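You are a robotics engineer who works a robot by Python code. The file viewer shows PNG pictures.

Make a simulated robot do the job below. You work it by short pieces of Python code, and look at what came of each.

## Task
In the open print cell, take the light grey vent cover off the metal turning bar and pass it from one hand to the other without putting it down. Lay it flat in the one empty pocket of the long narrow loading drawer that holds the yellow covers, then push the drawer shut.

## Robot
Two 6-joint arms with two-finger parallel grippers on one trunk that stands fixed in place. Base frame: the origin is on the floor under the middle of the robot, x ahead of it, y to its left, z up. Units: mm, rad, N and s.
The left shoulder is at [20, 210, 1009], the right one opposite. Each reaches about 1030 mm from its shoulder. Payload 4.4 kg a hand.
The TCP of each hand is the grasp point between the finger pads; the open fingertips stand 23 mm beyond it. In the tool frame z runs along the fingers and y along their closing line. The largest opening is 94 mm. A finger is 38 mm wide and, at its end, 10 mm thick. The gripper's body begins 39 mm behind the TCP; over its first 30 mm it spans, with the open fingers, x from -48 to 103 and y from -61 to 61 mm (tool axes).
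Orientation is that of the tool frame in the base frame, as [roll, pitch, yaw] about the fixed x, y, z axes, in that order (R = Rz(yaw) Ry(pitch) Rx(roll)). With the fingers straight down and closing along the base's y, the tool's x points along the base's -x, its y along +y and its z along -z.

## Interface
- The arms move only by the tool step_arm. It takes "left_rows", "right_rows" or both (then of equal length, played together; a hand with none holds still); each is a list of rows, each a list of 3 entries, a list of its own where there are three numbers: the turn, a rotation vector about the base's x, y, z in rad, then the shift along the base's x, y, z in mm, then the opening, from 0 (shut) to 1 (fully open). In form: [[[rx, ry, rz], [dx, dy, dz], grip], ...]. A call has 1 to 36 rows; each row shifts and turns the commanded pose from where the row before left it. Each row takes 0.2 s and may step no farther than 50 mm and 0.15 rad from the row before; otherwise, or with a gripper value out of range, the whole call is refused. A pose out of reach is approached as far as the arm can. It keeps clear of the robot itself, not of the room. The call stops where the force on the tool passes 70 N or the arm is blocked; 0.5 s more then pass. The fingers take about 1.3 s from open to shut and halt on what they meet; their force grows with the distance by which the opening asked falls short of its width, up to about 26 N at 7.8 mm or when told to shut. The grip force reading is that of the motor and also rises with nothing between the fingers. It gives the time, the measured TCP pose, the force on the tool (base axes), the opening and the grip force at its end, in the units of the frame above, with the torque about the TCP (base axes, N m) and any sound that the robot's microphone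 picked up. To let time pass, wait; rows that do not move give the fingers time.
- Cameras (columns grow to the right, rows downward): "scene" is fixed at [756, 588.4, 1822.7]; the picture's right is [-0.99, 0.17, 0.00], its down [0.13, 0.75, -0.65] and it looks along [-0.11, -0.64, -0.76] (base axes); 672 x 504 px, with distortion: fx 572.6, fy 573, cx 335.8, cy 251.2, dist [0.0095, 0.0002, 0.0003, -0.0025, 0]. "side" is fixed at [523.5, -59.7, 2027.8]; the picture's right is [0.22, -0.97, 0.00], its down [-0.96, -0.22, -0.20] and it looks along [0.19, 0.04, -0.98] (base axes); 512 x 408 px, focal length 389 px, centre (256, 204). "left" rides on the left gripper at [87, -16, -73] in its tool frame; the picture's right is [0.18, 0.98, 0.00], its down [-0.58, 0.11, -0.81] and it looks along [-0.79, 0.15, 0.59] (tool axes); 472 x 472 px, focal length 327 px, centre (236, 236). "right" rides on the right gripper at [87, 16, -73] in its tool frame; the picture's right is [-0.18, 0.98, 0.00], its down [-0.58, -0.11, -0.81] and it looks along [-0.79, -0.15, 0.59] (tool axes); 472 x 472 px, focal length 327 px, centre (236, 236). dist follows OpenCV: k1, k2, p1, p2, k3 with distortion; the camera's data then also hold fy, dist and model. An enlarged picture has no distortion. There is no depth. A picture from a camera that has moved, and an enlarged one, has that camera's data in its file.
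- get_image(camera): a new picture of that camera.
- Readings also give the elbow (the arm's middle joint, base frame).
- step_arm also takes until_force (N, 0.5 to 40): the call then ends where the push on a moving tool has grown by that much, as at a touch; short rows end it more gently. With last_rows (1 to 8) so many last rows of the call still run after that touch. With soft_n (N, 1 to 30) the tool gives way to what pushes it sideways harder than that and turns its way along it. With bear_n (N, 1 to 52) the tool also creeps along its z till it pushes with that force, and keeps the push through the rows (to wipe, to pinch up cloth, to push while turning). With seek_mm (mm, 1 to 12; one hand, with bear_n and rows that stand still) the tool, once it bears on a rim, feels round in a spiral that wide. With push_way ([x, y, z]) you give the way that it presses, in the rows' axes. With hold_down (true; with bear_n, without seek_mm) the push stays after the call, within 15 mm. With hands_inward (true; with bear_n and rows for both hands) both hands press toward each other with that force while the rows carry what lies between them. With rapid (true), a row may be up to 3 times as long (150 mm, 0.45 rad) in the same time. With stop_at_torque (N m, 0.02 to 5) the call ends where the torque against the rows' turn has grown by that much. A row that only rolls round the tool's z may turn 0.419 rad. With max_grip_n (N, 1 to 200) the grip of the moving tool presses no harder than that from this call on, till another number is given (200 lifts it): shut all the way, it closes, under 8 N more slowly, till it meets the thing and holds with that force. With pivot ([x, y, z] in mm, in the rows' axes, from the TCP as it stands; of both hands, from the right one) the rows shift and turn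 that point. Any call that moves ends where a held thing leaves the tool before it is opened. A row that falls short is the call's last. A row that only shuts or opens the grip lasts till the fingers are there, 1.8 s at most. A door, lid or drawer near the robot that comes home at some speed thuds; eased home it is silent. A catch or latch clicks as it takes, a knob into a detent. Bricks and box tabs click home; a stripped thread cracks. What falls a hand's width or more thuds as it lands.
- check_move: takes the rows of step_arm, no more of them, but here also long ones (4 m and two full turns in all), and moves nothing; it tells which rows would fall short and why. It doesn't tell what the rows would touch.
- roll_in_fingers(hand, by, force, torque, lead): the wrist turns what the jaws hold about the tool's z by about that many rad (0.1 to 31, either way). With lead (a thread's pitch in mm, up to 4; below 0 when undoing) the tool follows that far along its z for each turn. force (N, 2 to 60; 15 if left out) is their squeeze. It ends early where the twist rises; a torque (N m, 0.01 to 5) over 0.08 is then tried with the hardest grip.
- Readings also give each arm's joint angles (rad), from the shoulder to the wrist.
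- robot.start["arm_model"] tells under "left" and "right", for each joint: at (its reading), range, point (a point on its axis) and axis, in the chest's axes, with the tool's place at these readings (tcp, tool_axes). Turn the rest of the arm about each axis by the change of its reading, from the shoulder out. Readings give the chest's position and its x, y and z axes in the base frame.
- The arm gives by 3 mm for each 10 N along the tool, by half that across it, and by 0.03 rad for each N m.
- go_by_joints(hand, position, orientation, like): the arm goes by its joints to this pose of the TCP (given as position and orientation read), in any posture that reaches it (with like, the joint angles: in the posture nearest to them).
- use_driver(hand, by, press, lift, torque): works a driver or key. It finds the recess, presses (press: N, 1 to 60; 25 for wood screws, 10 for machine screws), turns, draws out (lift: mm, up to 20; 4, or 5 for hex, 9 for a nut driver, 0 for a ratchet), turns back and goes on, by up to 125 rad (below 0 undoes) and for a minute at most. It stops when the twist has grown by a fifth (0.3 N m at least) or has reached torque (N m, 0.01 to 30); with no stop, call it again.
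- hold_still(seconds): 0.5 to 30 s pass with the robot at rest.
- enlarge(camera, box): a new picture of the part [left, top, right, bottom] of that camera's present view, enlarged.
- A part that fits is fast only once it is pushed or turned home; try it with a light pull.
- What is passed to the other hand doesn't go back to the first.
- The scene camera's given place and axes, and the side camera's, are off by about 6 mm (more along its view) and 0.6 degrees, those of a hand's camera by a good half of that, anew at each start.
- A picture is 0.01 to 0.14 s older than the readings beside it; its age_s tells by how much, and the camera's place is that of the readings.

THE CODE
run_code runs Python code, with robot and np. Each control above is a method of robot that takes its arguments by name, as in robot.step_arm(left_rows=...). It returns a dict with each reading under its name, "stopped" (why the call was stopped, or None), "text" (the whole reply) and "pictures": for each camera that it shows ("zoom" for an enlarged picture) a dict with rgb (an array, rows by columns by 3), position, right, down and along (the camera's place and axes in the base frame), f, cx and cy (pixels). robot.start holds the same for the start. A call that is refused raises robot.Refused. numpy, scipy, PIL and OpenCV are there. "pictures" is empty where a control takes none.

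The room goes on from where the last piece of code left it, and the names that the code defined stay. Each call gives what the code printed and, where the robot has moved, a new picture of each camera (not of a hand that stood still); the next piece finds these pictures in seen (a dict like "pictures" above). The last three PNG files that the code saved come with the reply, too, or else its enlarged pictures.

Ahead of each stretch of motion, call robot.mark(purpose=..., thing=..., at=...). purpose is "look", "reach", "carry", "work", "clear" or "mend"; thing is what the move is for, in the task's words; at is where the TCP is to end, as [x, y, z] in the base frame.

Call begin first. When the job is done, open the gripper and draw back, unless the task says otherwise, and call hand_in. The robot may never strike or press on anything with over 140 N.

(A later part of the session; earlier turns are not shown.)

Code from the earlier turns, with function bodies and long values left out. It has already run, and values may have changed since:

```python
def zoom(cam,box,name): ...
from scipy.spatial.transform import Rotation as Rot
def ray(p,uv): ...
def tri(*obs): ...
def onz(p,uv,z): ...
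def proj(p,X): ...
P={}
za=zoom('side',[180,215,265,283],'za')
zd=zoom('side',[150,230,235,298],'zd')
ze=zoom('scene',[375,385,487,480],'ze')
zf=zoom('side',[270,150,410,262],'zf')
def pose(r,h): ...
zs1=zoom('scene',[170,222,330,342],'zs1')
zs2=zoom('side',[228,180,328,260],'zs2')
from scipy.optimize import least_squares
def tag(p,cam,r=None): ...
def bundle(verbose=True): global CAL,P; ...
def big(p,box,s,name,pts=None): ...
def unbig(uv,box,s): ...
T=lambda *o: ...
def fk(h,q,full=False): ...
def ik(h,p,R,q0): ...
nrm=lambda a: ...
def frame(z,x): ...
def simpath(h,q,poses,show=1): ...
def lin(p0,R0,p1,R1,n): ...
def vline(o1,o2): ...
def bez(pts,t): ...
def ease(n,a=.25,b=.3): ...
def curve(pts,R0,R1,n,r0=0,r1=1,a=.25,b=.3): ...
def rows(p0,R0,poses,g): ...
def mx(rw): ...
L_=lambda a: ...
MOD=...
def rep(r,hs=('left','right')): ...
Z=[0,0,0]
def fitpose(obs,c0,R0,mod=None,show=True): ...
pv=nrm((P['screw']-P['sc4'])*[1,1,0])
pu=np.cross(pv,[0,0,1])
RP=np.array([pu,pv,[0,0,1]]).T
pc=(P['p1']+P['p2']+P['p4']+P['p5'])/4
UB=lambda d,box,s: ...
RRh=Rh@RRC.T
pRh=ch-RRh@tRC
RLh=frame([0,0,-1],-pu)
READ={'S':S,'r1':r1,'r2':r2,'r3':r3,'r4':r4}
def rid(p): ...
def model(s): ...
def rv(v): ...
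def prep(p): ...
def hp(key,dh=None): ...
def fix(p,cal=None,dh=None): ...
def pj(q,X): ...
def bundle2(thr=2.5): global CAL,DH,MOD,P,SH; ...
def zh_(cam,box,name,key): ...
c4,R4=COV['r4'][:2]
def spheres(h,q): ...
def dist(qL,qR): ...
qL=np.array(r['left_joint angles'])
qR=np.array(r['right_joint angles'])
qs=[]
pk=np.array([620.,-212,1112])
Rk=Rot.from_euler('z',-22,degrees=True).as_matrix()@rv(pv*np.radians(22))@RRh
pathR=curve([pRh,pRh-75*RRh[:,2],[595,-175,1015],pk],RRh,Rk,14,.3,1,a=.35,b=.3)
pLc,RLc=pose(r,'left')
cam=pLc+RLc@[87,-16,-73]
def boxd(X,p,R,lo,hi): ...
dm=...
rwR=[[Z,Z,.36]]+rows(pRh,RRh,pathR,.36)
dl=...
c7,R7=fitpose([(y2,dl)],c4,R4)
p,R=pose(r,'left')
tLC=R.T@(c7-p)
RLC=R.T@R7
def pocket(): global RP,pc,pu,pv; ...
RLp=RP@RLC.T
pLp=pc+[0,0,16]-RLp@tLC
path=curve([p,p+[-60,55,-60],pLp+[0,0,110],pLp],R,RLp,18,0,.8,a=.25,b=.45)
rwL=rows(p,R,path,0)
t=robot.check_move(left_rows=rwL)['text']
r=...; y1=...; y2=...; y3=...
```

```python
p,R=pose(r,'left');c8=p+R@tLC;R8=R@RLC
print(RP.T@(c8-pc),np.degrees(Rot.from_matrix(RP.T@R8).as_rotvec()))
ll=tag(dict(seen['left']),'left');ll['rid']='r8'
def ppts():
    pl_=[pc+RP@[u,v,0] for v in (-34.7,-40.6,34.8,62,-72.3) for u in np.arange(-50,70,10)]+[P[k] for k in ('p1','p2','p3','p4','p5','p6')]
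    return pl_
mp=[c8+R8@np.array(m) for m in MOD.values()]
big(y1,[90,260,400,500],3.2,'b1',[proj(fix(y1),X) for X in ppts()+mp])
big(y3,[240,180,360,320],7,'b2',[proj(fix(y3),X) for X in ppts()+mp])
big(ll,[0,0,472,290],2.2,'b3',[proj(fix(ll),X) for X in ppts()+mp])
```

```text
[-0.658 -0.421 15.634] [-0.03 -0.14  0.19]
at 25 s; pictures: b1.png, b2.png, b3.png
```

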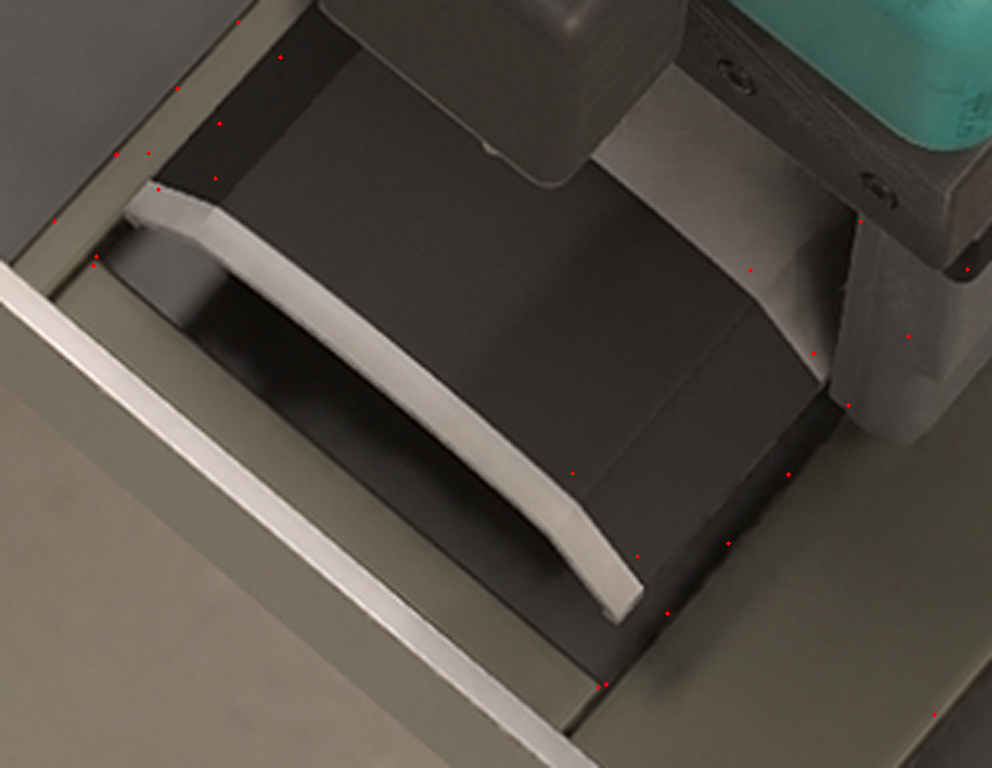

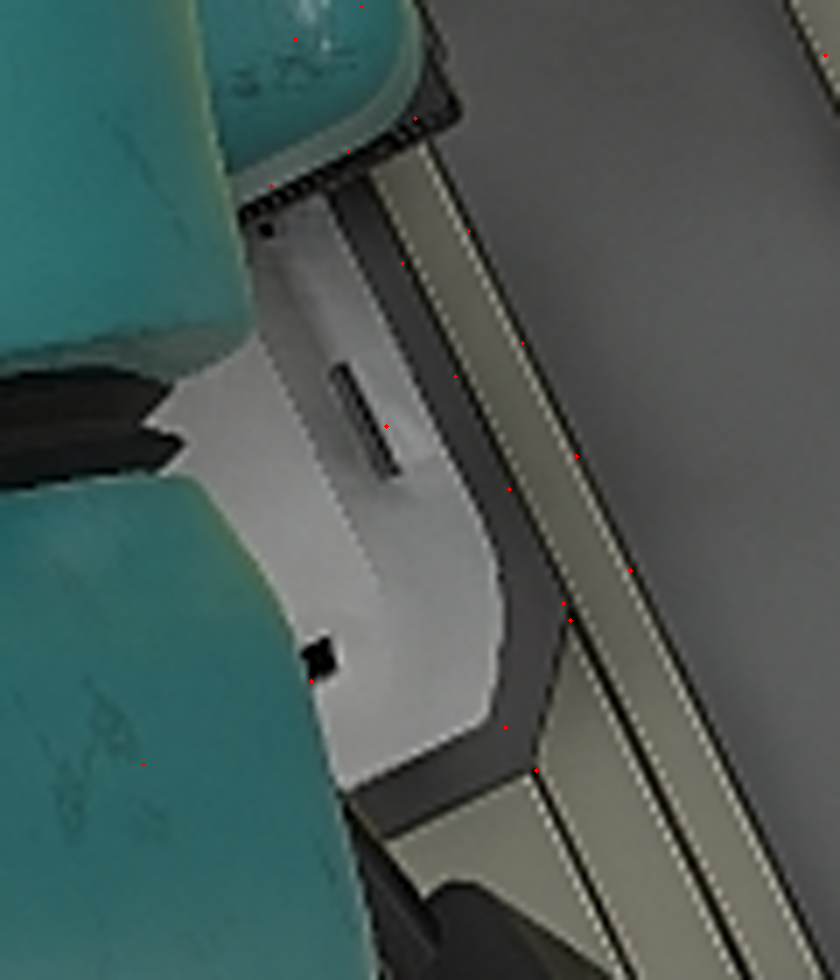

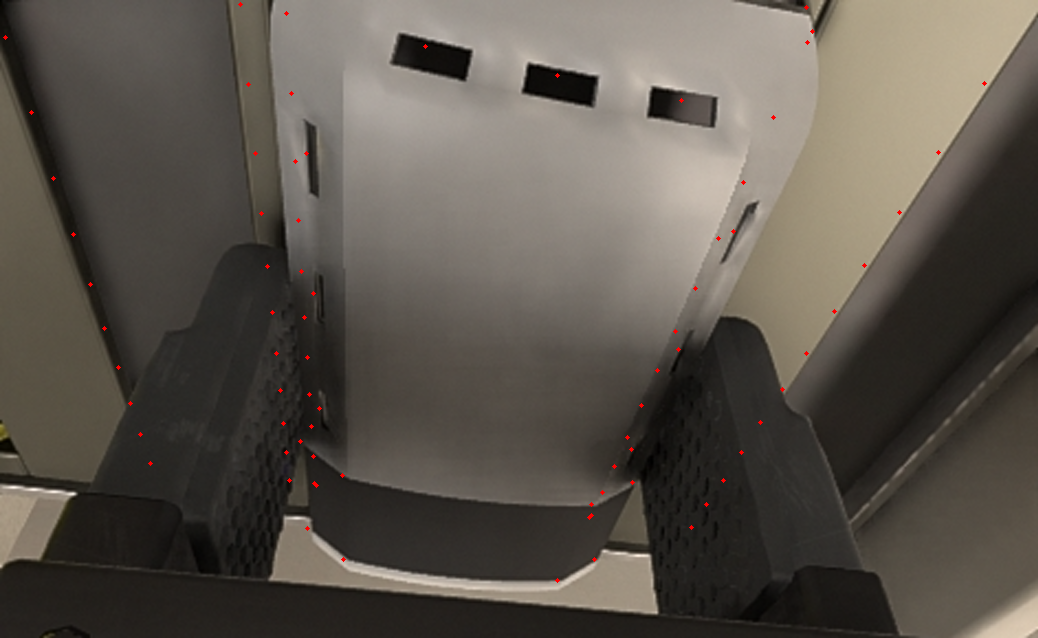

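```python
o8=[(y1,UB({'f-':(150,181),'ft-':(217,205),'ft+':(579,505),'f+':(644,588),'t+':(755,301),'db+':(822,385)},(90,260),3.2)),(y3,UB({'s3-':(366,420),'E':(489,718)},(240,180),7))]
c8b,R8b=fitpose(o8,c8,R8);print('fixed cams',RP.T@(c8b-pc),np.degrees(Rot.from_matrix(RP.T@R8b).as_rotvec()))
ob=[(fix(p_),d) for p_,d in o8]
s=least_squares(lambda x:np.concatenate([proj(p_,c8+x+R8@np.array(MOD[k]))-uv for p_,d in ob for k,uv in d.items()]),np.zeros(3));print('shift only',RP.T@(c8+s.x-pc),s.fun.round(1))
# hand camera: cover and rail lines in one picture
to0=lambda uv:((uv[0]-y2['cx'])*ll['f']/y2['f']+236,(uv[1]-y2['cy'])*ll['f']/y2['f']+236)
c8h,R8h=fitpose([(ll,{k:to0(v) for k,v in dl.items()})],c8,R8)
print('rail v',[(RP.T@(onz(fix(za),uv,pc[2])-pc)).round(1) for uv in ((291,50),(408,297),(76,156),(190,404),(242,73),(358,323))])
lines=[(-40.6,[(226,5),(250,235)]),(62,[(1035,18),(790,385)]),(-72.2,[(2,55),(125,395)])]
for dz in (-1,0,1,2,3):
    print(dz,[[ (RP.T@(onz(fix(ll),unbig(uv,(0,0),2.2),pc[2]+dz)-pc))[1].round(1)-v for uv in us] for v,us in lines])
print('hand cam cover',RP.T@(c8h-pc),np.degrees(Rot.from_matrix(RP.T@R8h).as_rotvec()))
for k,uv in (('A',(618,623)),('B',(125,215))): print(k,R8b.T@(onz(fix(y1),unbig(uv,(90,260),3.2),c8b[2]+1.5)-c8b))
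```

```text
rms 0.52 []
fixed cams [ 0.888  1.012 13.516] [-1.281 -0.673  0.59 ]
shift only [ 0.759  1.346 13.6  ] [ 0.9  0.5  0.8  0.9 -0.7 -0.6 -0.8 -0.4 -0.2 -0.2 -1.3 -0.6 -0.4  0.6 -1.1  1. ]
rms 0.76 [(('left', 's3'), array([-2.7,  0.9]))]
rail v [array([ 67.2, -72.1,   0. ]), array([-86.8, -71. ,   0. ]), array([66.2, 62.3,  0. ]), array([-86.2,  62.3,   0. ]), array([ 67.6, -41.6,   0. ]), array([-87.4, -39.9,   0. ])]
-1 [[np.float64(-2.1000000000000014), np.float64(-2.6999999999999957)], [np.float64(1.6000000000000014), np.float64(1.5)], [np.float64(-2.0), np.float64(-1.2000000000000028)]]
0 [[np.float64(-1.7999999999999972), np.float64(-2.3999999999999986)], [np.float64(0.8999999999999986), np.float64(0.7999999999999972)], [np.float64(-1.5), np.float64(-0.5999999999999943)]]
1 [[np.float64(-1.6000000000000014), np.float64(-2.1000000000000014)], [np.float64(0.29999999999999716), np.float64(0.10000000000000142)], [np.float64(-0.8999999999999915), np.float64(-0.09999999999999432)]]
2 [[np.float64(-1.2999999999999972), np.float64(-1.7999999999999972)], [np.float64(-0.3999999999999986), np.float64(-0.5)], [np.float64(-0.29999999999999716), np.float64(0.5)]]
3 [[np.float64(-1.0), np.float64(-1.5)], [np.float64(-1.1000000000000014), np.float64(-1.2000000000000028)], [np.float64(0.20000000000000284), np.float64(1.1000000000000085)]]
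hand cam cover [ 0.147  0.356 15.265] [-0.147 -0.116  0.27 ]
A [58.826 33.183  1.561]
B [ 58.455 -32.993   0.081]
at 25 s; pictures: none, as the robot has not moved
```

```python
d=-1.1*pu-1.1*pv
rw=[[[0,0,-.0025],L_(d*.5+[0,0,-2]),0],[[0,0,-.0025],L_(d*.5+[0,0,-3]),0],[Z,[0,0,-2],0],[Z,[0,0,-1.2],0],[Z,[0,0,-.9],0]]
robot.mark(purpose='carry',thing='light grey vent cover into the empty pocket',at=L_(p+d+[0,0,-9.1]))
r=robot.step_arm(left_rows=rw,until_force=3);rep(r,['left']);READ['r9']=r
y1=zh_('scene',[325,360,437,444],'y1','r9')
y3=zh_('side',[180,215,265,283],'y3','r9')
ll=tag(dict(r['pictures']['left']),'left');ll['rid']='r9'
big(y1,[90,260,400,500],3.2,'b1');big(y3,[240,180,360,320],7,'b2');big(ll,[0,0,472,290],2.2,'b3')
```

```text
t 26.6 stopped None []
left [597.0, 92.4, 742.7] [-3.135, 0.005, -2.466] F [0.1, -0.1, -0.6] T [0.0, 0.02, -0.04] gap 65.1 15.1 q [-0.206, 0.991, 0.0, 1.962, -0.949, 0.424, 1.796]
y1 (506, 672, 3) {'position': array([ 756. ,  588.4, 1822.7]), 'right': array([-0.986,  0.165,  0.   ]), 'down': array([ 0.126,  0.753, -0.645]), 'along': array([-0.106, -0.636, -0.764]), 'f': 3433.4, 'cx': 64.5, 'cy': -650.3, 'age_s': 0.096}
y3 (408, 512, 3) {'position': array([ 523.5,  -59.7, 2027.8]), 'right': array([ 0.223, -0.975,  0.   ]), 'down': array([-0.955, -0.219, -0.199]), 'along': array([ 0.194,  0.044, -0.98 ]), 'f': 2332.1, 'cx': 457.0, 'cy': -66.0, 'age_s': 0.09}
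Traceback (most recent call last):
  File "code36", line 8, in <module>
    ll=tag(dict(r['pictures']['left']),'left');ll['rid']='r9'
                ~~~~~~~~~~~~~^^^^^^^^
KeyError: 'left'
at 27 s; pictures: scene, left, side, y1.png, y3.png
```

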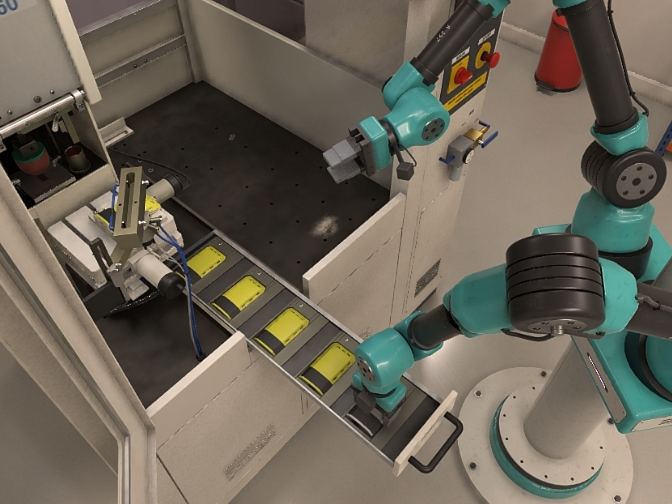

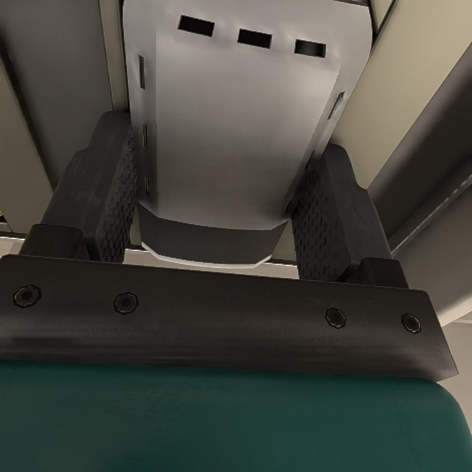

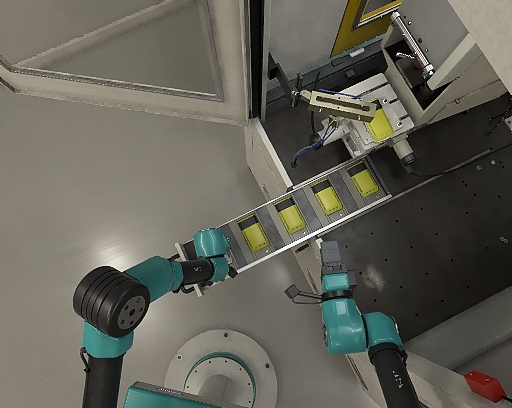

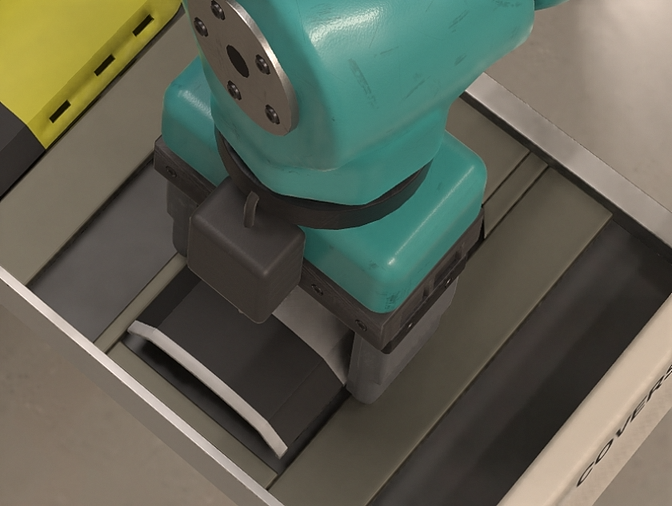

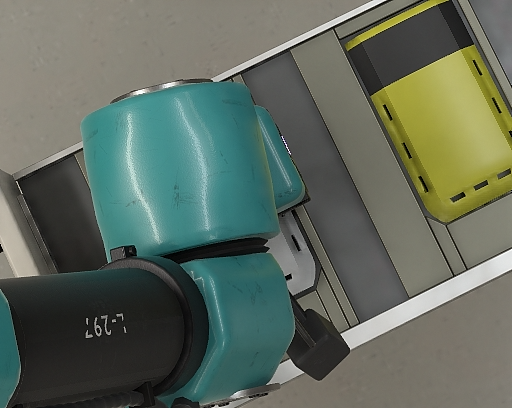

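```python
ll=tag(dict(seen['left']),'left');ll['rid']='r9'
big(y1,[90,260,400,500],3.2,'b1');big(y3,[240,180,360,320],7,'b2');big(ll,[0,0,472,290],2.2,'b3')
```

```text
at 27 s; pictures: b1.png, b2.png, b3.png
```

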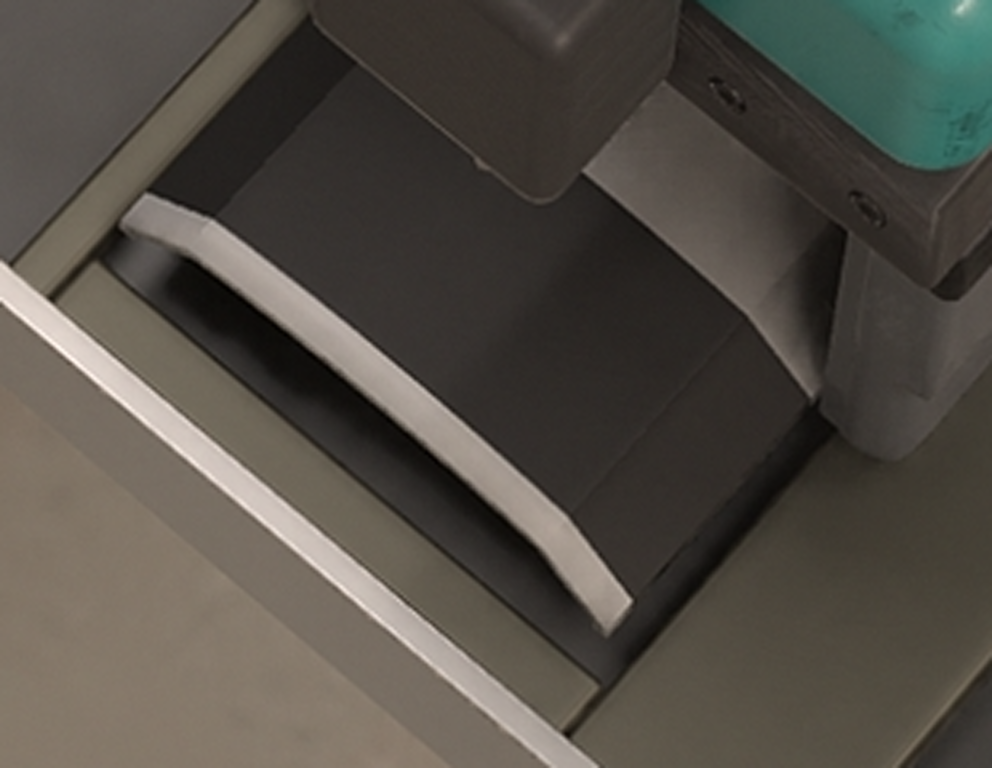

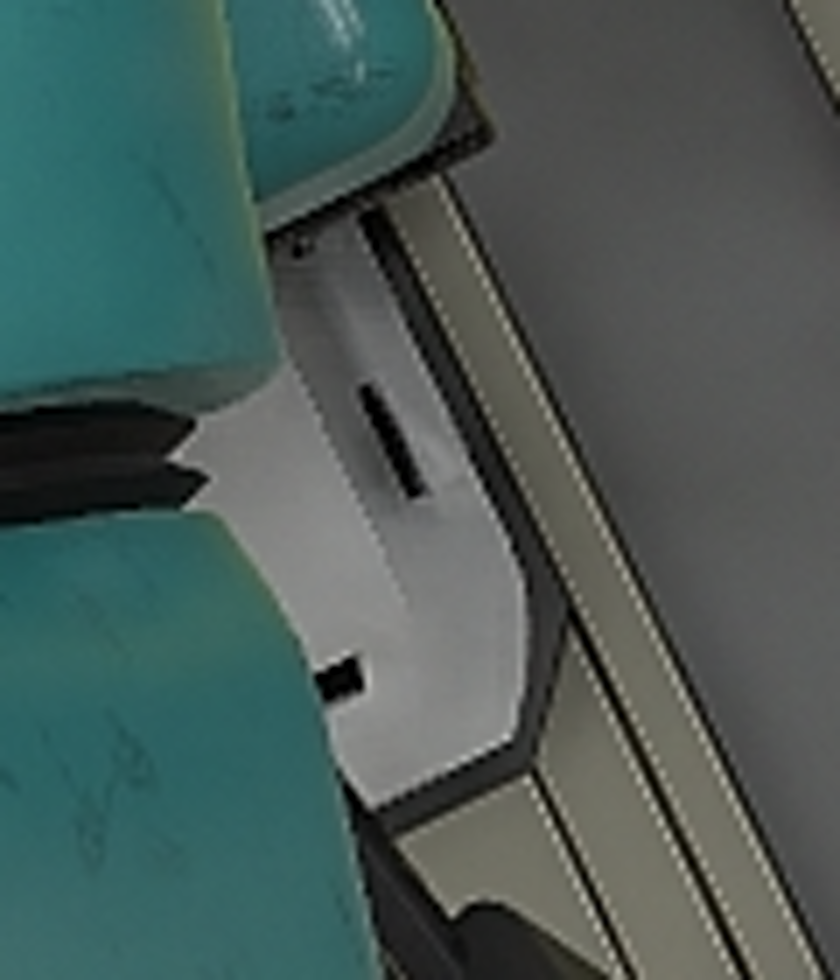

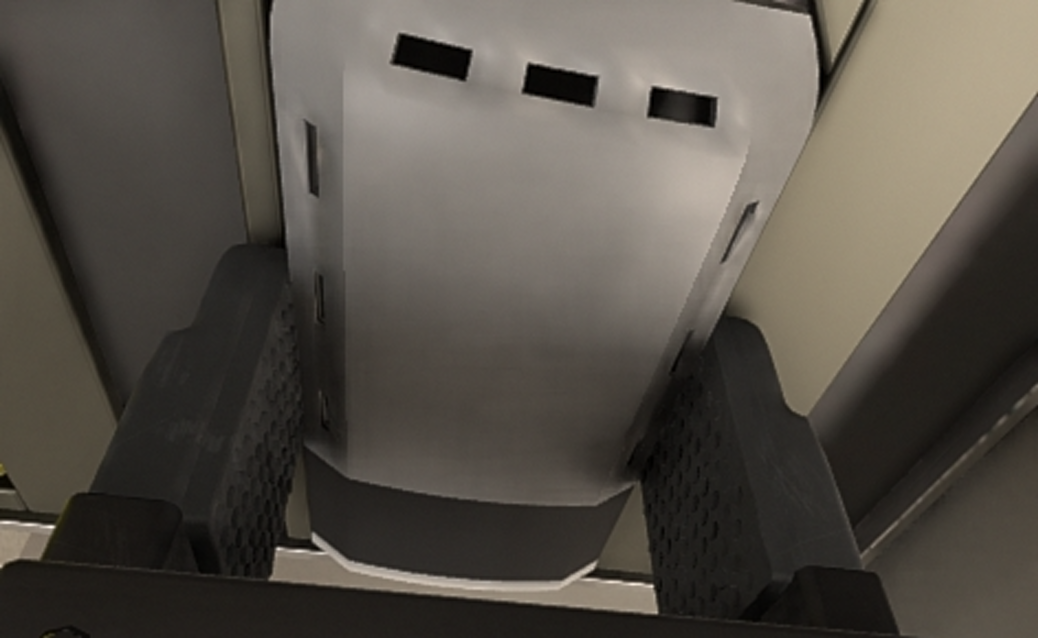

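```python
o9=[(y1,UB({'f-':(146,194),'ft-':(213,220),'ft+':(568,517),'f+':(634,601),'t+':(749,316),'db+':(813,402)},(90,260),3.2)),(y3,UB({'s3-':(392,441),'E':(514,738)},(240,180),7))]
c9,R9=fitpose(o9,c8b-[0,0,9],R8b);off=RP.T@(c9-pc);ang=np.degrees(Rot.from_matrix(RP.T@R9).as_rotvec());print(off,ang)
if abs(off[0]+.3)<1.3 and abs(off[1])<.9 and abs(ang[2])<.8 and off[2]<6.5:
    robot.mark(purpose='clear',thing='light grey vent cover',at=L_(r['left_position']))
    r=robot.step_arm(left_rows=[[Z,Z,.78],[Z,Z,.78]]);rep(r,['left']);READ['r10']=r
    y1=zh_('scene',[325,360,437,444],'y1','r10')
    y3=zh_('side',[180,215,265,283],'y3','r10')
    y2=zh_('left',[60,0,400,340],'y2','r10')
    big(y1,[90,260,400,500],3.2,'b1');big(y3,[240,180,360,320],7,'b2')
```

```text
rms 0.58 []
[-0.435 -0.127  5.094] [-0.718 -0.878  0.081]
t 27.5 stopped None []
left [597.0, 92.4, 742.7] [-3.135, 0.005, -2.466] F [0.3, -0.3, 0.7] T [-0.05, -0.01, 0.0] gap 73.3 0.0 q [-0.206, 0.991, 0.0, 1.962, -0.949, 0.424, 1.796]
{'left_mean force': [-0.15, -0.16, 0.01], 'right_mean force': [0.01, -0.21, 0.01]}
y1 (506, 672, 3) {'position': array([ 756. ,  588.4, 1822.7]), 'right': array([-0.986,  0.165,  0.   ]), 'down': array([ 0.126,  0.753, -0.645]), 'along': array([-0.106, -0.636, -0.764]), 'f': 3433.4, 'cx': 64.5, 'cy': -650.3, 'age_s': 0.05}
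y3 (408, 512, 3) {'position': array([ 523.5,  -59.7, 2027.8]), 'right': array([ 0.223, -0.975,  0.   ]), 'down': array([-0.955, -0.219, -0.199]), 'along': array([ 0.194,  0.044, -0.98 ]), 'f': 2332.1, 'cx': 457.0, 'cy': -66.0, 'age_s': 0.11}
y2 (472, 472, 3) {'position': array([539.5,  26. , 817. ]), 'right': array([-0.759,  0.651, -0.007]), 'down': array([0.38 , 0.451, 0.807]), 'along': array([ 0.529,  0.61 , -0.59 ]), 'f': 453.4, 'cx': 244.3, 'cy': 327.6, 'age_s': 0.017}
at 28 s; pictures: scene, left, side, y2.png, b1.png, b2.png
```

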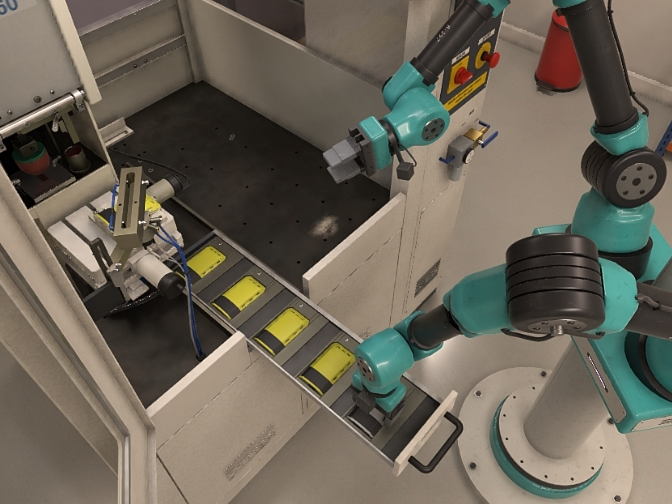

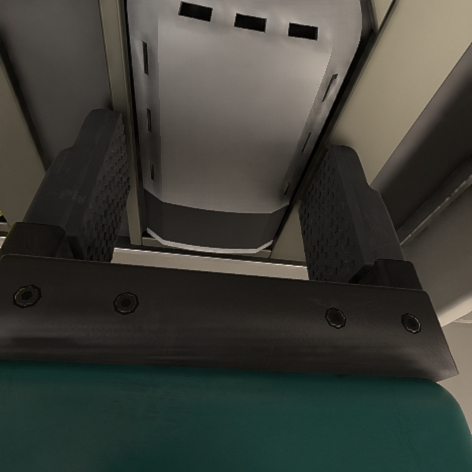

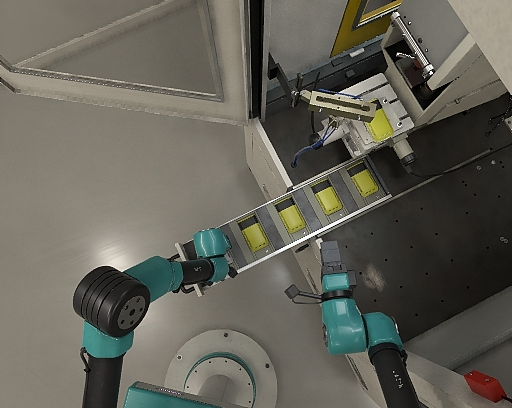

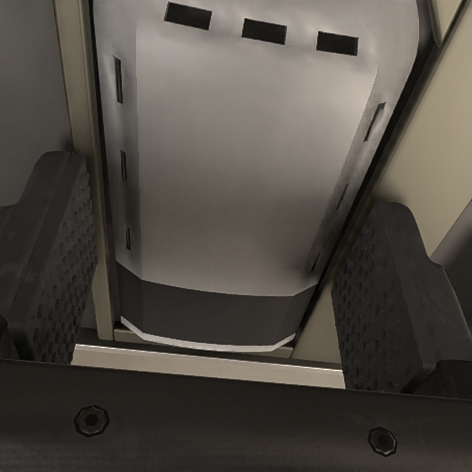

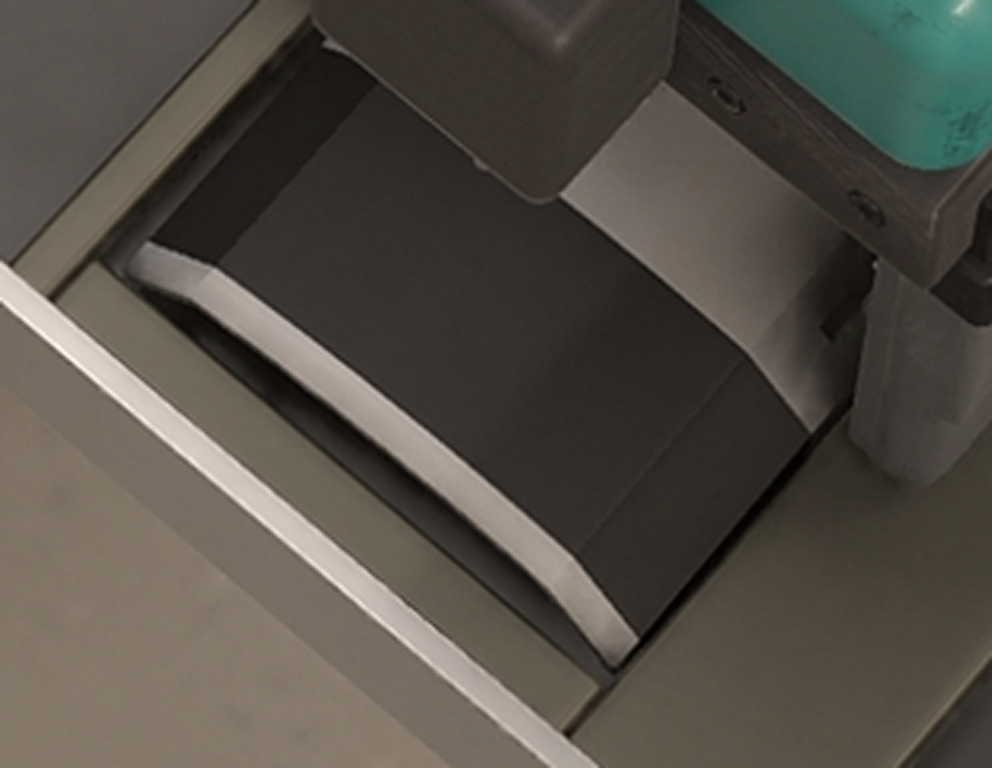

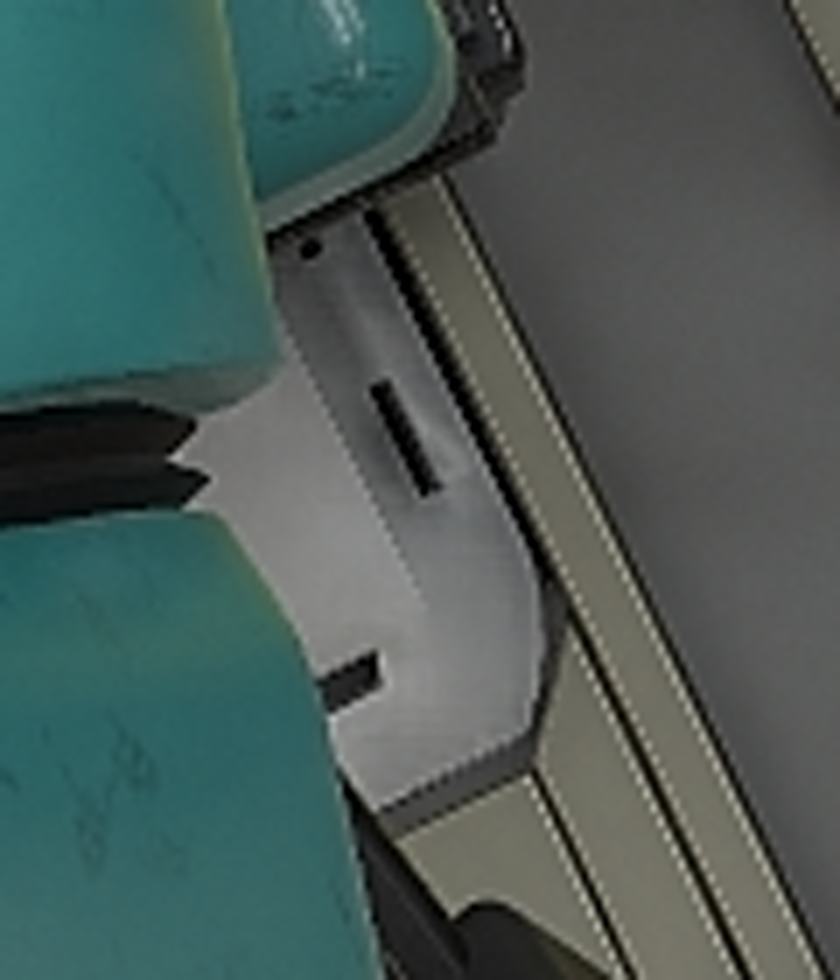

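```python
o10=[(y1,UB({'f-':(148,241),'ft-':(217,268),'ft+':(573,557),'f+':(638,641),'t+':(751,357),'db+':(814,440)},(90,260),3.2)),(y3,UB({'s3-':(406,438),'E':(528,734)},(240,180),7))]
c10,R10=fitpose(o10,c9-[0,0,9],R9);off=RP.T@(c10-pc);ang=np.degrees(Rot.from_matrix(RP.T@R10).as_rotvec());print(off,ang)
ch_,Rh_=fitpose([(y2,{'e3':(188,16),'e2':(264,31),'e1':(337.5,43),'s3-':(119,80),'s2-':(124,165),'s1-':(128.5,238),'s3':(374.5,122),'s2':(342,197),'t-':(142,280),'t+':(291,296),'ft-':(143,334),'ft+':(274,346),'f-':(121,317),'f+':(295,334)})],c10,R10)
print(RP.T@(ch_-pc),np.degrees(Rot.from_matrix(RP.T@Rh_).as_rotvec()))
H=(T((ze,(318,450)),(zd,(130,180)))[0]+T((ze,(490,220)),(zd,(212,366)))[0])/2
U=lambda X:(RP.T@(X-pc)).round(1)
print('handle',U(H),'panel',U(T((ze,(147,398)),(zd,(169,76)))[0]),U(T((ze,(477,43)),(zd,(295,403)))[0]),'wall outer',U(T((zs1,(580,246)),(zf,(166,329)))[0]),U(T((zs1,(313,481)),(zs2,(303,39)))[0]))
p,R=pose(r,'left');pH=H+30*pv+[0,0,11]
path=curve([p,p+[0,0,105],pH+25*pv+[0,0,135],pH],R,RLh,17,a=.25,b=.35)
g=[.78]*3+list(np.linspace(.65,0,6))+[0]*8
print([tuple(U(x)[1:].round()) for x,_ in path])
simpath('left',np.array(r['left_joint angles']),path,3)
rw=rows(p,R,path,g);t=robot.check_move(left_rows=rw)['text'];print(t,mx(rw))
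clear=min(x[2]-23-(pc[2]+45) for x,_ in path if 45<U(x)[1]<135);print('clear over panel',clear)
if off[2]<-3 and max(abs(ang[:2]))<1.6 and 'every row' in t and clear>15:
    robot.mark(purpose='reach',thing='handle of the loading drawer',at=L_(pH))
    r=robot.step_arm(left_rows=rw);rep(r,['left']);READ['r11']=r
    y1=zh_('scene',[290,335,500,493],'y1','r11')
    y3=zh_('side',[180,215,265,283],'y3','r11')
```

```text
rms 0.62 []
[-0.317 -0.081 -4.893] [-0.949 -1.36   1.025]
rms 0.81 [(('left', 's3'), array([-2.5,  0.7]))]
[-0.145 -1.283 -1.324] [ 0.063 -0.599  1.02 ]
handle [-18.1 151.5   6.3] panel [ 75.1 102.5  42.2] [-112.8  113.    41.6] wall outer [-116.3 -301.9   46.7] [  81.7 -301.1   44.9]
[(np.float64(-2.0), np.float64(29.0)), (np.float64(-1.0), np.float64(38.0)), (np.float64(2.0), np.float64(52.0)), (np.float64(12.0), np.float64(70.0)), (np.float64(29.0), np.float64(88.0)), (np.float64(50.0), np.float64(100.0)), (np.float64(74.0), np.float64(108.0)), (np.float64(98.0), np.float64(112.0)), (np.float64(123.0), np.float64(110.0)), (np.float64(146.0), np.float64(102.0)), (np.float64(166.0), np.float64(88.0)), (np.float64(178.0), np.float64(69.0)), (np.float64(183.0), np.float64(50.0)), (np.float64(184.0), np.float64(36.0)), (np.float64(183.0), np.float64(26.0)), (np.float64(182.0), np.float64(19.0)), (np.float64(182.0), np.float64(17.0))]
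0 [597.  92. 746.] [-0.21  0.99  0.    1.96 -0.95  0.43  1.8 ] dq 0.00 e 0.0 elb [ 423.  206. 1249.] wr [596.  93. 923.]
3 [587. 103. 786.] [-0.23  0.9   0.    2.01 -0.86  0.46  1.72] dq 0.04 e 0.0 elb [ 401.  215. 1282.] wr [586. 103. 963.]
6 [544. 147. 825.] [-0.19  0.75  0.    2.17 -0.91  0.44  1.74] dq 0.06 e 0.0 elb [ 364.  255. 1325.] wr [ 543.  147. 1002.]
9 [492. 198. 819.] [-0.06  0.67  0.    2.36 -1.23  0.37  1.95] dq 0.15 e 0.0 elb [ 343.  307. 1335.] wr [492. 199. 996.]
12 [466. 224. 767.] [ 0.11  0.74  0.    2.43 -1.75  0.35  2.33] dq 0.14 e 0.0 elb [ 364.  354. 1294.] wr [466. 224. 944.]
15 [466. 223. 736.] [ 0.16  0.81  0.    2.4  -1.92  0.37  2.45] dq 0.03 e 0.0 elb [ 383.  363. 1263.] wr [466. 223. 913.]
16 [466. 223. 734.] [ 0.16  0.82  0.    2.4  -1.93  0.37  2.46] dq 0.01 e 0.0 elb [ 385.  363. 1261.] wr [466. 223. 911.]
every row is in reach (np.float64(0.0007113170324009243), np.float64(24.774129168892593))
clear over panel 32.488789933306066
t 31.2 stopped None []
left [465.4, 223.4, 732.3] [3.133, -0.002, -2.463] F [0.2, -0.6, -0.4] T [-0.01, 0.0, 0.02] gap 0.1 20.5 q [0.154, 0.819, 0.0, 2.398, -1.899, 0.372, 2.438]
y1 (506, 672, 3) {'position': array([ 756. ,  588.4, 1822.7]), 'right': array([-0.986,  0.165,  0.   ]), 'down': array([ 0.126,  0.753, -0.645]), 'along': array([-0.106, -0.636, -0.764]), 'f': 1831.1, 'cx': 146.1, 'cy': -266.9, 'age_s': 0.096}
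y3 (408, 512, 3) {'position': array([ 523.5,  -59.7, 2027.8]), 'right': array([ 0.223, -0.975,  0.   ]), 'down': array([-0.955, -0.219, -0.199]), 'along': array([ 0.194,  0.044, -0.98 ]), 'f': 2332.1, 'cx': 457.0, 'cy': -66.0, 'age_s': 0.089}
at 31 s; pictures: scene, left, side, y1.png, y3.png
```

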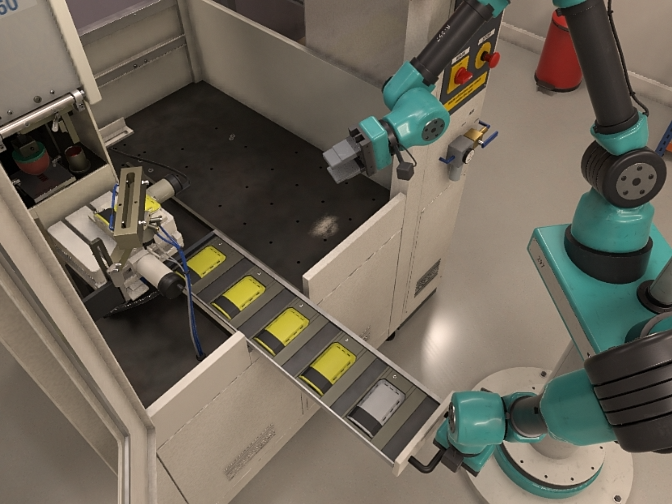

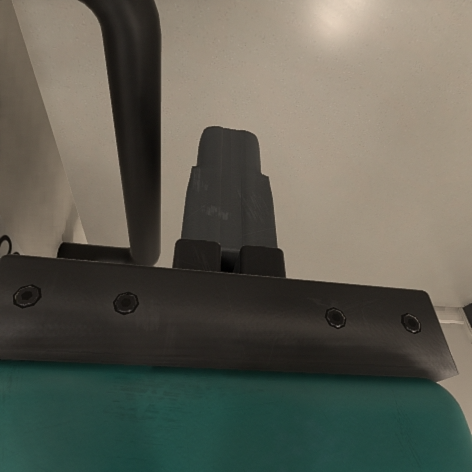

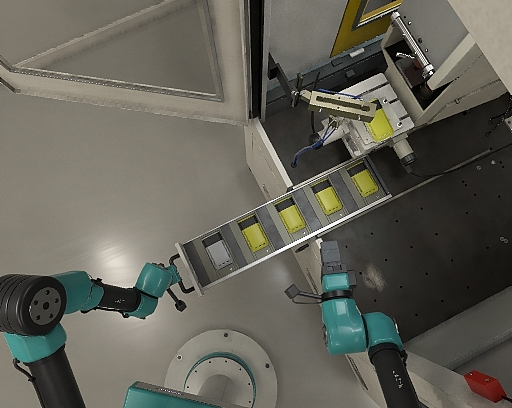

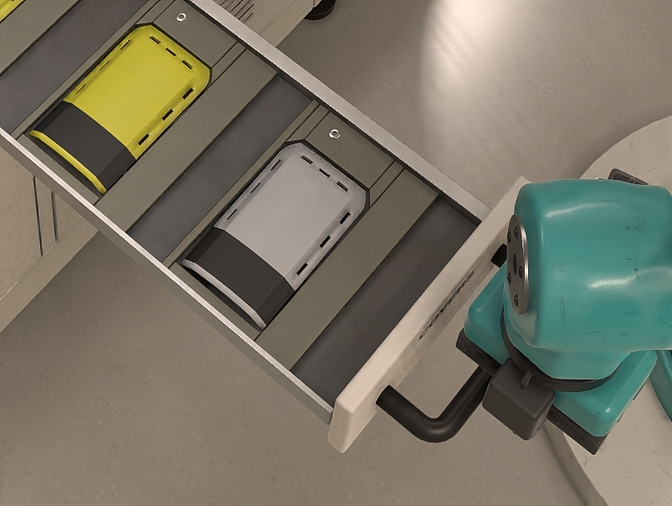

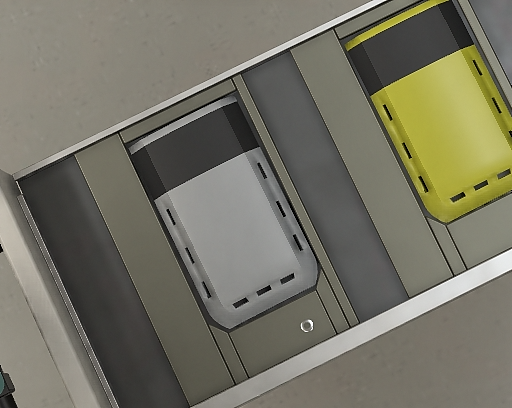

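```python
p0,_=pose(r,'left')
steps=[6,9,12]+[16]*18+[14,11,8,6]
print(robot.check_move(left_rows=[[Z,L_(-pv*45),0]]*10)['text'],sum(steps))
robot.mark(purpose='work',thing='loading drawer',at=L_(p0-pv*425))
r=robot.step_arm(left_rows=[[Z,L_(-pv*5),0]]*6,until_force=25);rep(r,['left'])
f=np.array(r['left_wrist_force'])@pv;print('push',f)
if r['stopped'] is None and f<22:
    r=robot.step_arm(left_rows=[[Z,L_(-pv*s),0] for s in steps]);rep(r,['left'])
    print('travel',(p0-pose(r,'left')[0])@pv,'force',RP.T@np.array(r['left_wrist_force']))
y1=zh_('scene',[150,215,370,380],'y1','r12')
```

```text
every row is in reach 354
t 32.8 stopped None []
left [485.0, 201.3, 733.9] [3.131, -0.002, -2.462] F [-1.2, 2.6, -0.2] T [0.06, 0.04, 0.06] gap 0.1 20.5 q [0.082, 0.845, 0.0, 2.351, -1.77, 0.363, 2.379]
push 2.7785514577855066
t 38.1 stopped None []
left [706.5, -75.2, 733.1] [3.131, -0.004, -2.462] F [-0.7, 2.9, -3.2] T [0.04, 0.06, 0.06] gap 0.1 20.7 q [-0.417, 1.309, 0.0, 1.26, -0.459, 0.787, 1.463]
travel 383.7840478379488 force [ 1.27   2.699 -3.2  ]
y1 (506, 672, 3) {'position': array([ 756. ,  588.4, 1822.7]), 'right': array([-0.986,  0.165,  0.   ]), 'down': array([ 0.126,  0.753, -0.645]), 'along': array([-0.106, -0.636, -0.764]), 'f': 1754.1, 'cx': 567.0, 'cy': 111.0, 'age_s': 0.086}
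at 38 s; pictures: scene, left, side, y1.png
```

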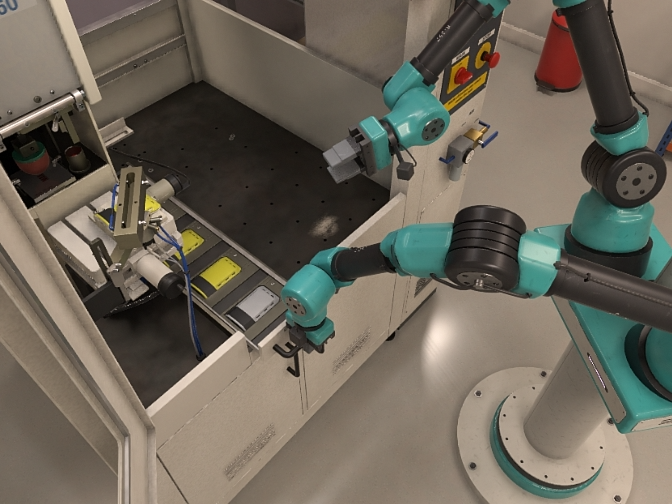

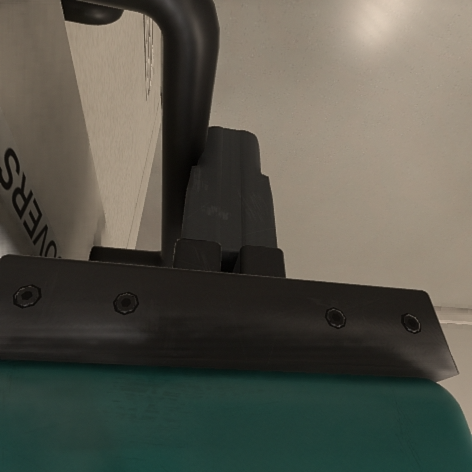

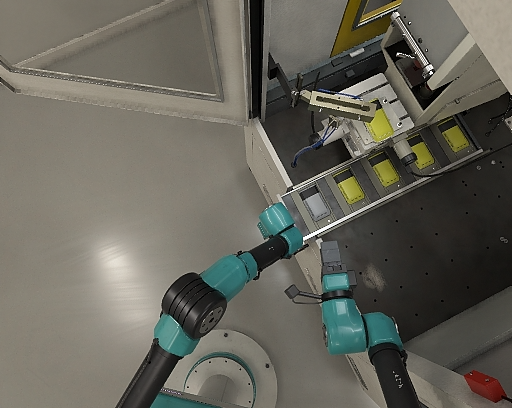

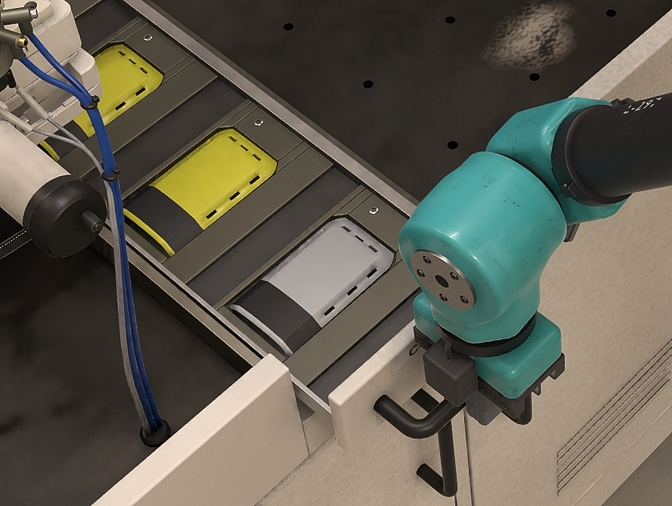

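```python
o,d=ray(fix(y1),(420,395));X=o+d*((-301-(o-pc)@pv)/(d@pv));print('door handle top',U(X))
r=robot.step_arm(left_rows=[[Z,L_(-pv*s),0] for s in [5]*5+[2.5]*20],until_force=8);rep(r,['left']);print(r['text'][-400:])
print('travel',(p0-pose(r,'left')[0])@pv,'force',RP.T@np.array(r['left_wrist_force']))
y1=zh_('scene',[200,265,340,370],'y1','r13')
y3=zh_('side',[255,170,355,250],'y3','r13')
```

```text
door handle top [ -32.4 -301.  -130.3]
t 40.5 stopped stopped in row 9 (left hand): the force on the tool changed by as much as was asked; the commanded pose now lies on the row's line, as far along as the tool got ['heard: click']
left [725.1, -99.0, 733.5] [3.133, -0.001, -2.462] F [-1.1, 1.9, 0.9] T [0.01, -0.02, 0.07] gap 0.1 20.7 q [-0.435, 1.374, 0.0, 1.108, -0.422, 0.867, 1.426]
{'heard': 'click', 'stopped in row 9 (left hand)': "the force on the tool changed by as much as was asked; the commanded pose now lies on the row's line, as far along as the tool got"}
3, 0.564, -1.625]
right_elbow: [199.1, -380.7, 1407.2]
left joints allow a turn about the tool's z of: [4.363, -1.571]
chest position: [-0.2, -0.3, 1009.1]
chest axes: [[1.0, -0.0001, 0.0], [0.0001, 1.0, 0.0], [0.0, 0.0, 1.0]]
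heard: click
stopped in row 9 (left hand): the force on the tool changed by as much as was asked; the commanded pose now lies on the row's line, as far along as the tool got
travel 413.9873281565033 force [0.332 2.17  0.9  ]
y1 (506, 672, 3) {'position': array([ 756. ,  588.4, 1822.7]), 'right': array([-0.986,  0.165,  0.   ]), 'down': array([ 0.126,  0.753, -0.645]), 'along': array([-0.106, -0.636, -0.764]), 'f': 2753.5, 'cx': 651.3, 'cy': -65.6, 'age_s': 0.064}
y3 (408, 512, 3) {'position': array([ 523.5,  -59.7, 2027.8]), 'right': array([ 0.223, -0.975,  0.   ]), 'down': array([-0.955, -0.219, -0.199]), 'along': array([ 0.194,  0.044, -0.98 ]), 'f': 1982.3, 'cx': 6.1, 'cy': 173.4, 'age_s': 0.057}
at 40 s; pictures: scene, left, side, y1.png, y3.png
```

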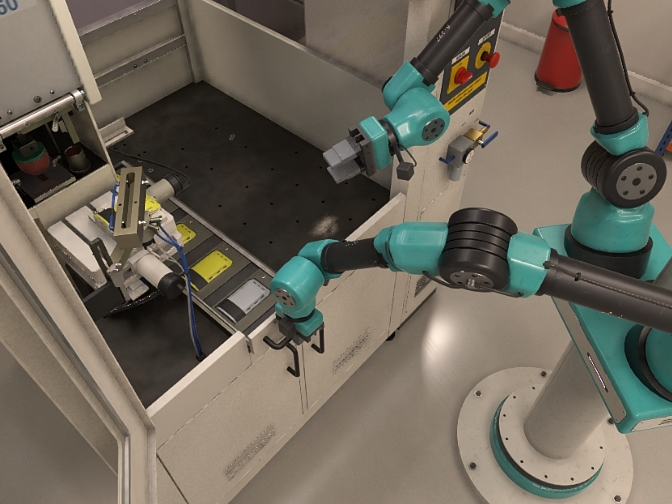

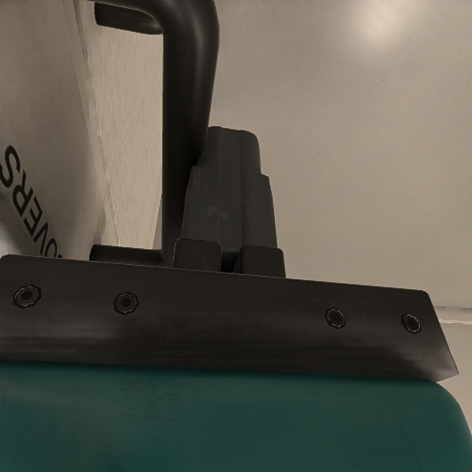

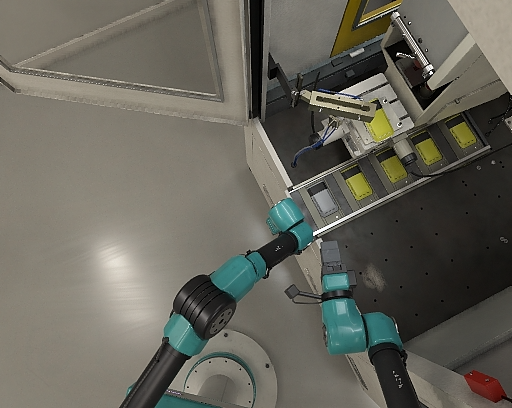

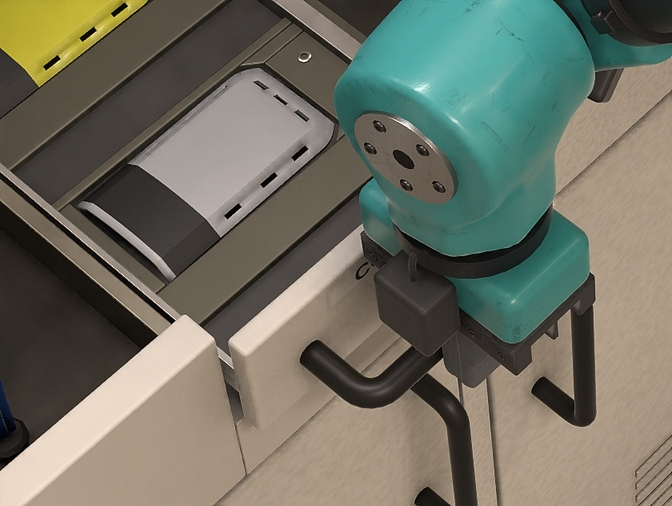

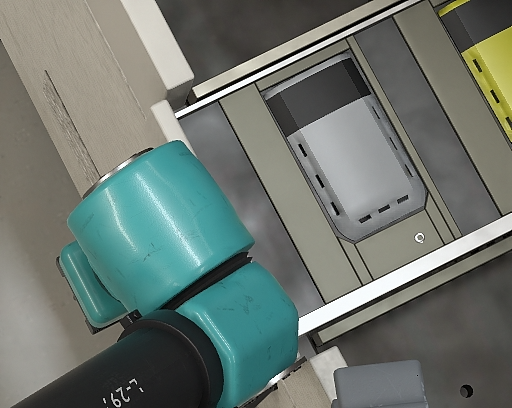

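```python
X,e=T((y1,(305,56.5)),(y3,(420,237.5)));print('screw',U(X),e,'start',U(P['screw']))
print('panel inner corner',U(onz(fix(y1),(229,343),pc[2]+42)),U(onz(fix(y3),(166,100),pc[2]+42)))
print('wall corner',U(onz(fix(y1),(213,338),pc[2]+44)))
y4=zh_('scene',[215,315,327,399],'y4','r13');big(y4,[130,80,380,330],4,'b1')
y5=zh_('side',[420,100,512,180],'y5','r13')
```

```text
screw [ -76.3 -414.6    2.3] [0.32968266367135785, 0.3296826636715536] start [-76.3 -14.2   2. ]
panel inner corner [  76.4 -298.    42. ] [  75.8 -298.7   42. ]
wall corner [  80.1 -304.2   44. ]
y4 (506, 672, 3) {'position': array([ 756. ,  588.4, 1822.7]), 'right': array([-0.986,  0.165,  0.   ]), 'down': array([ 0.126,  0.753, -0.645]), 'along': array([-0.106, -0.636, -0.764]), 'f': 3440.9, 'cx': 723.9, 'cy': -381.6, 'age_s': 0.064}
y5 (408, 512, 3) {'position': array([ 523.5,  -59.7, 2027.8]), 'right': array([ 0.223, -0.975,  0.   ]), 'down': array([-0.955, -0.219, -0.199]), 'along': array([ 0.194,  0.044, -0.98 ]), 'f': 1982.3, 'cx': -793.6, 'cy': 530.4, 'age_s': 0.057}
at 40 s; pictures: y4.png, b1.png, y5.png
```

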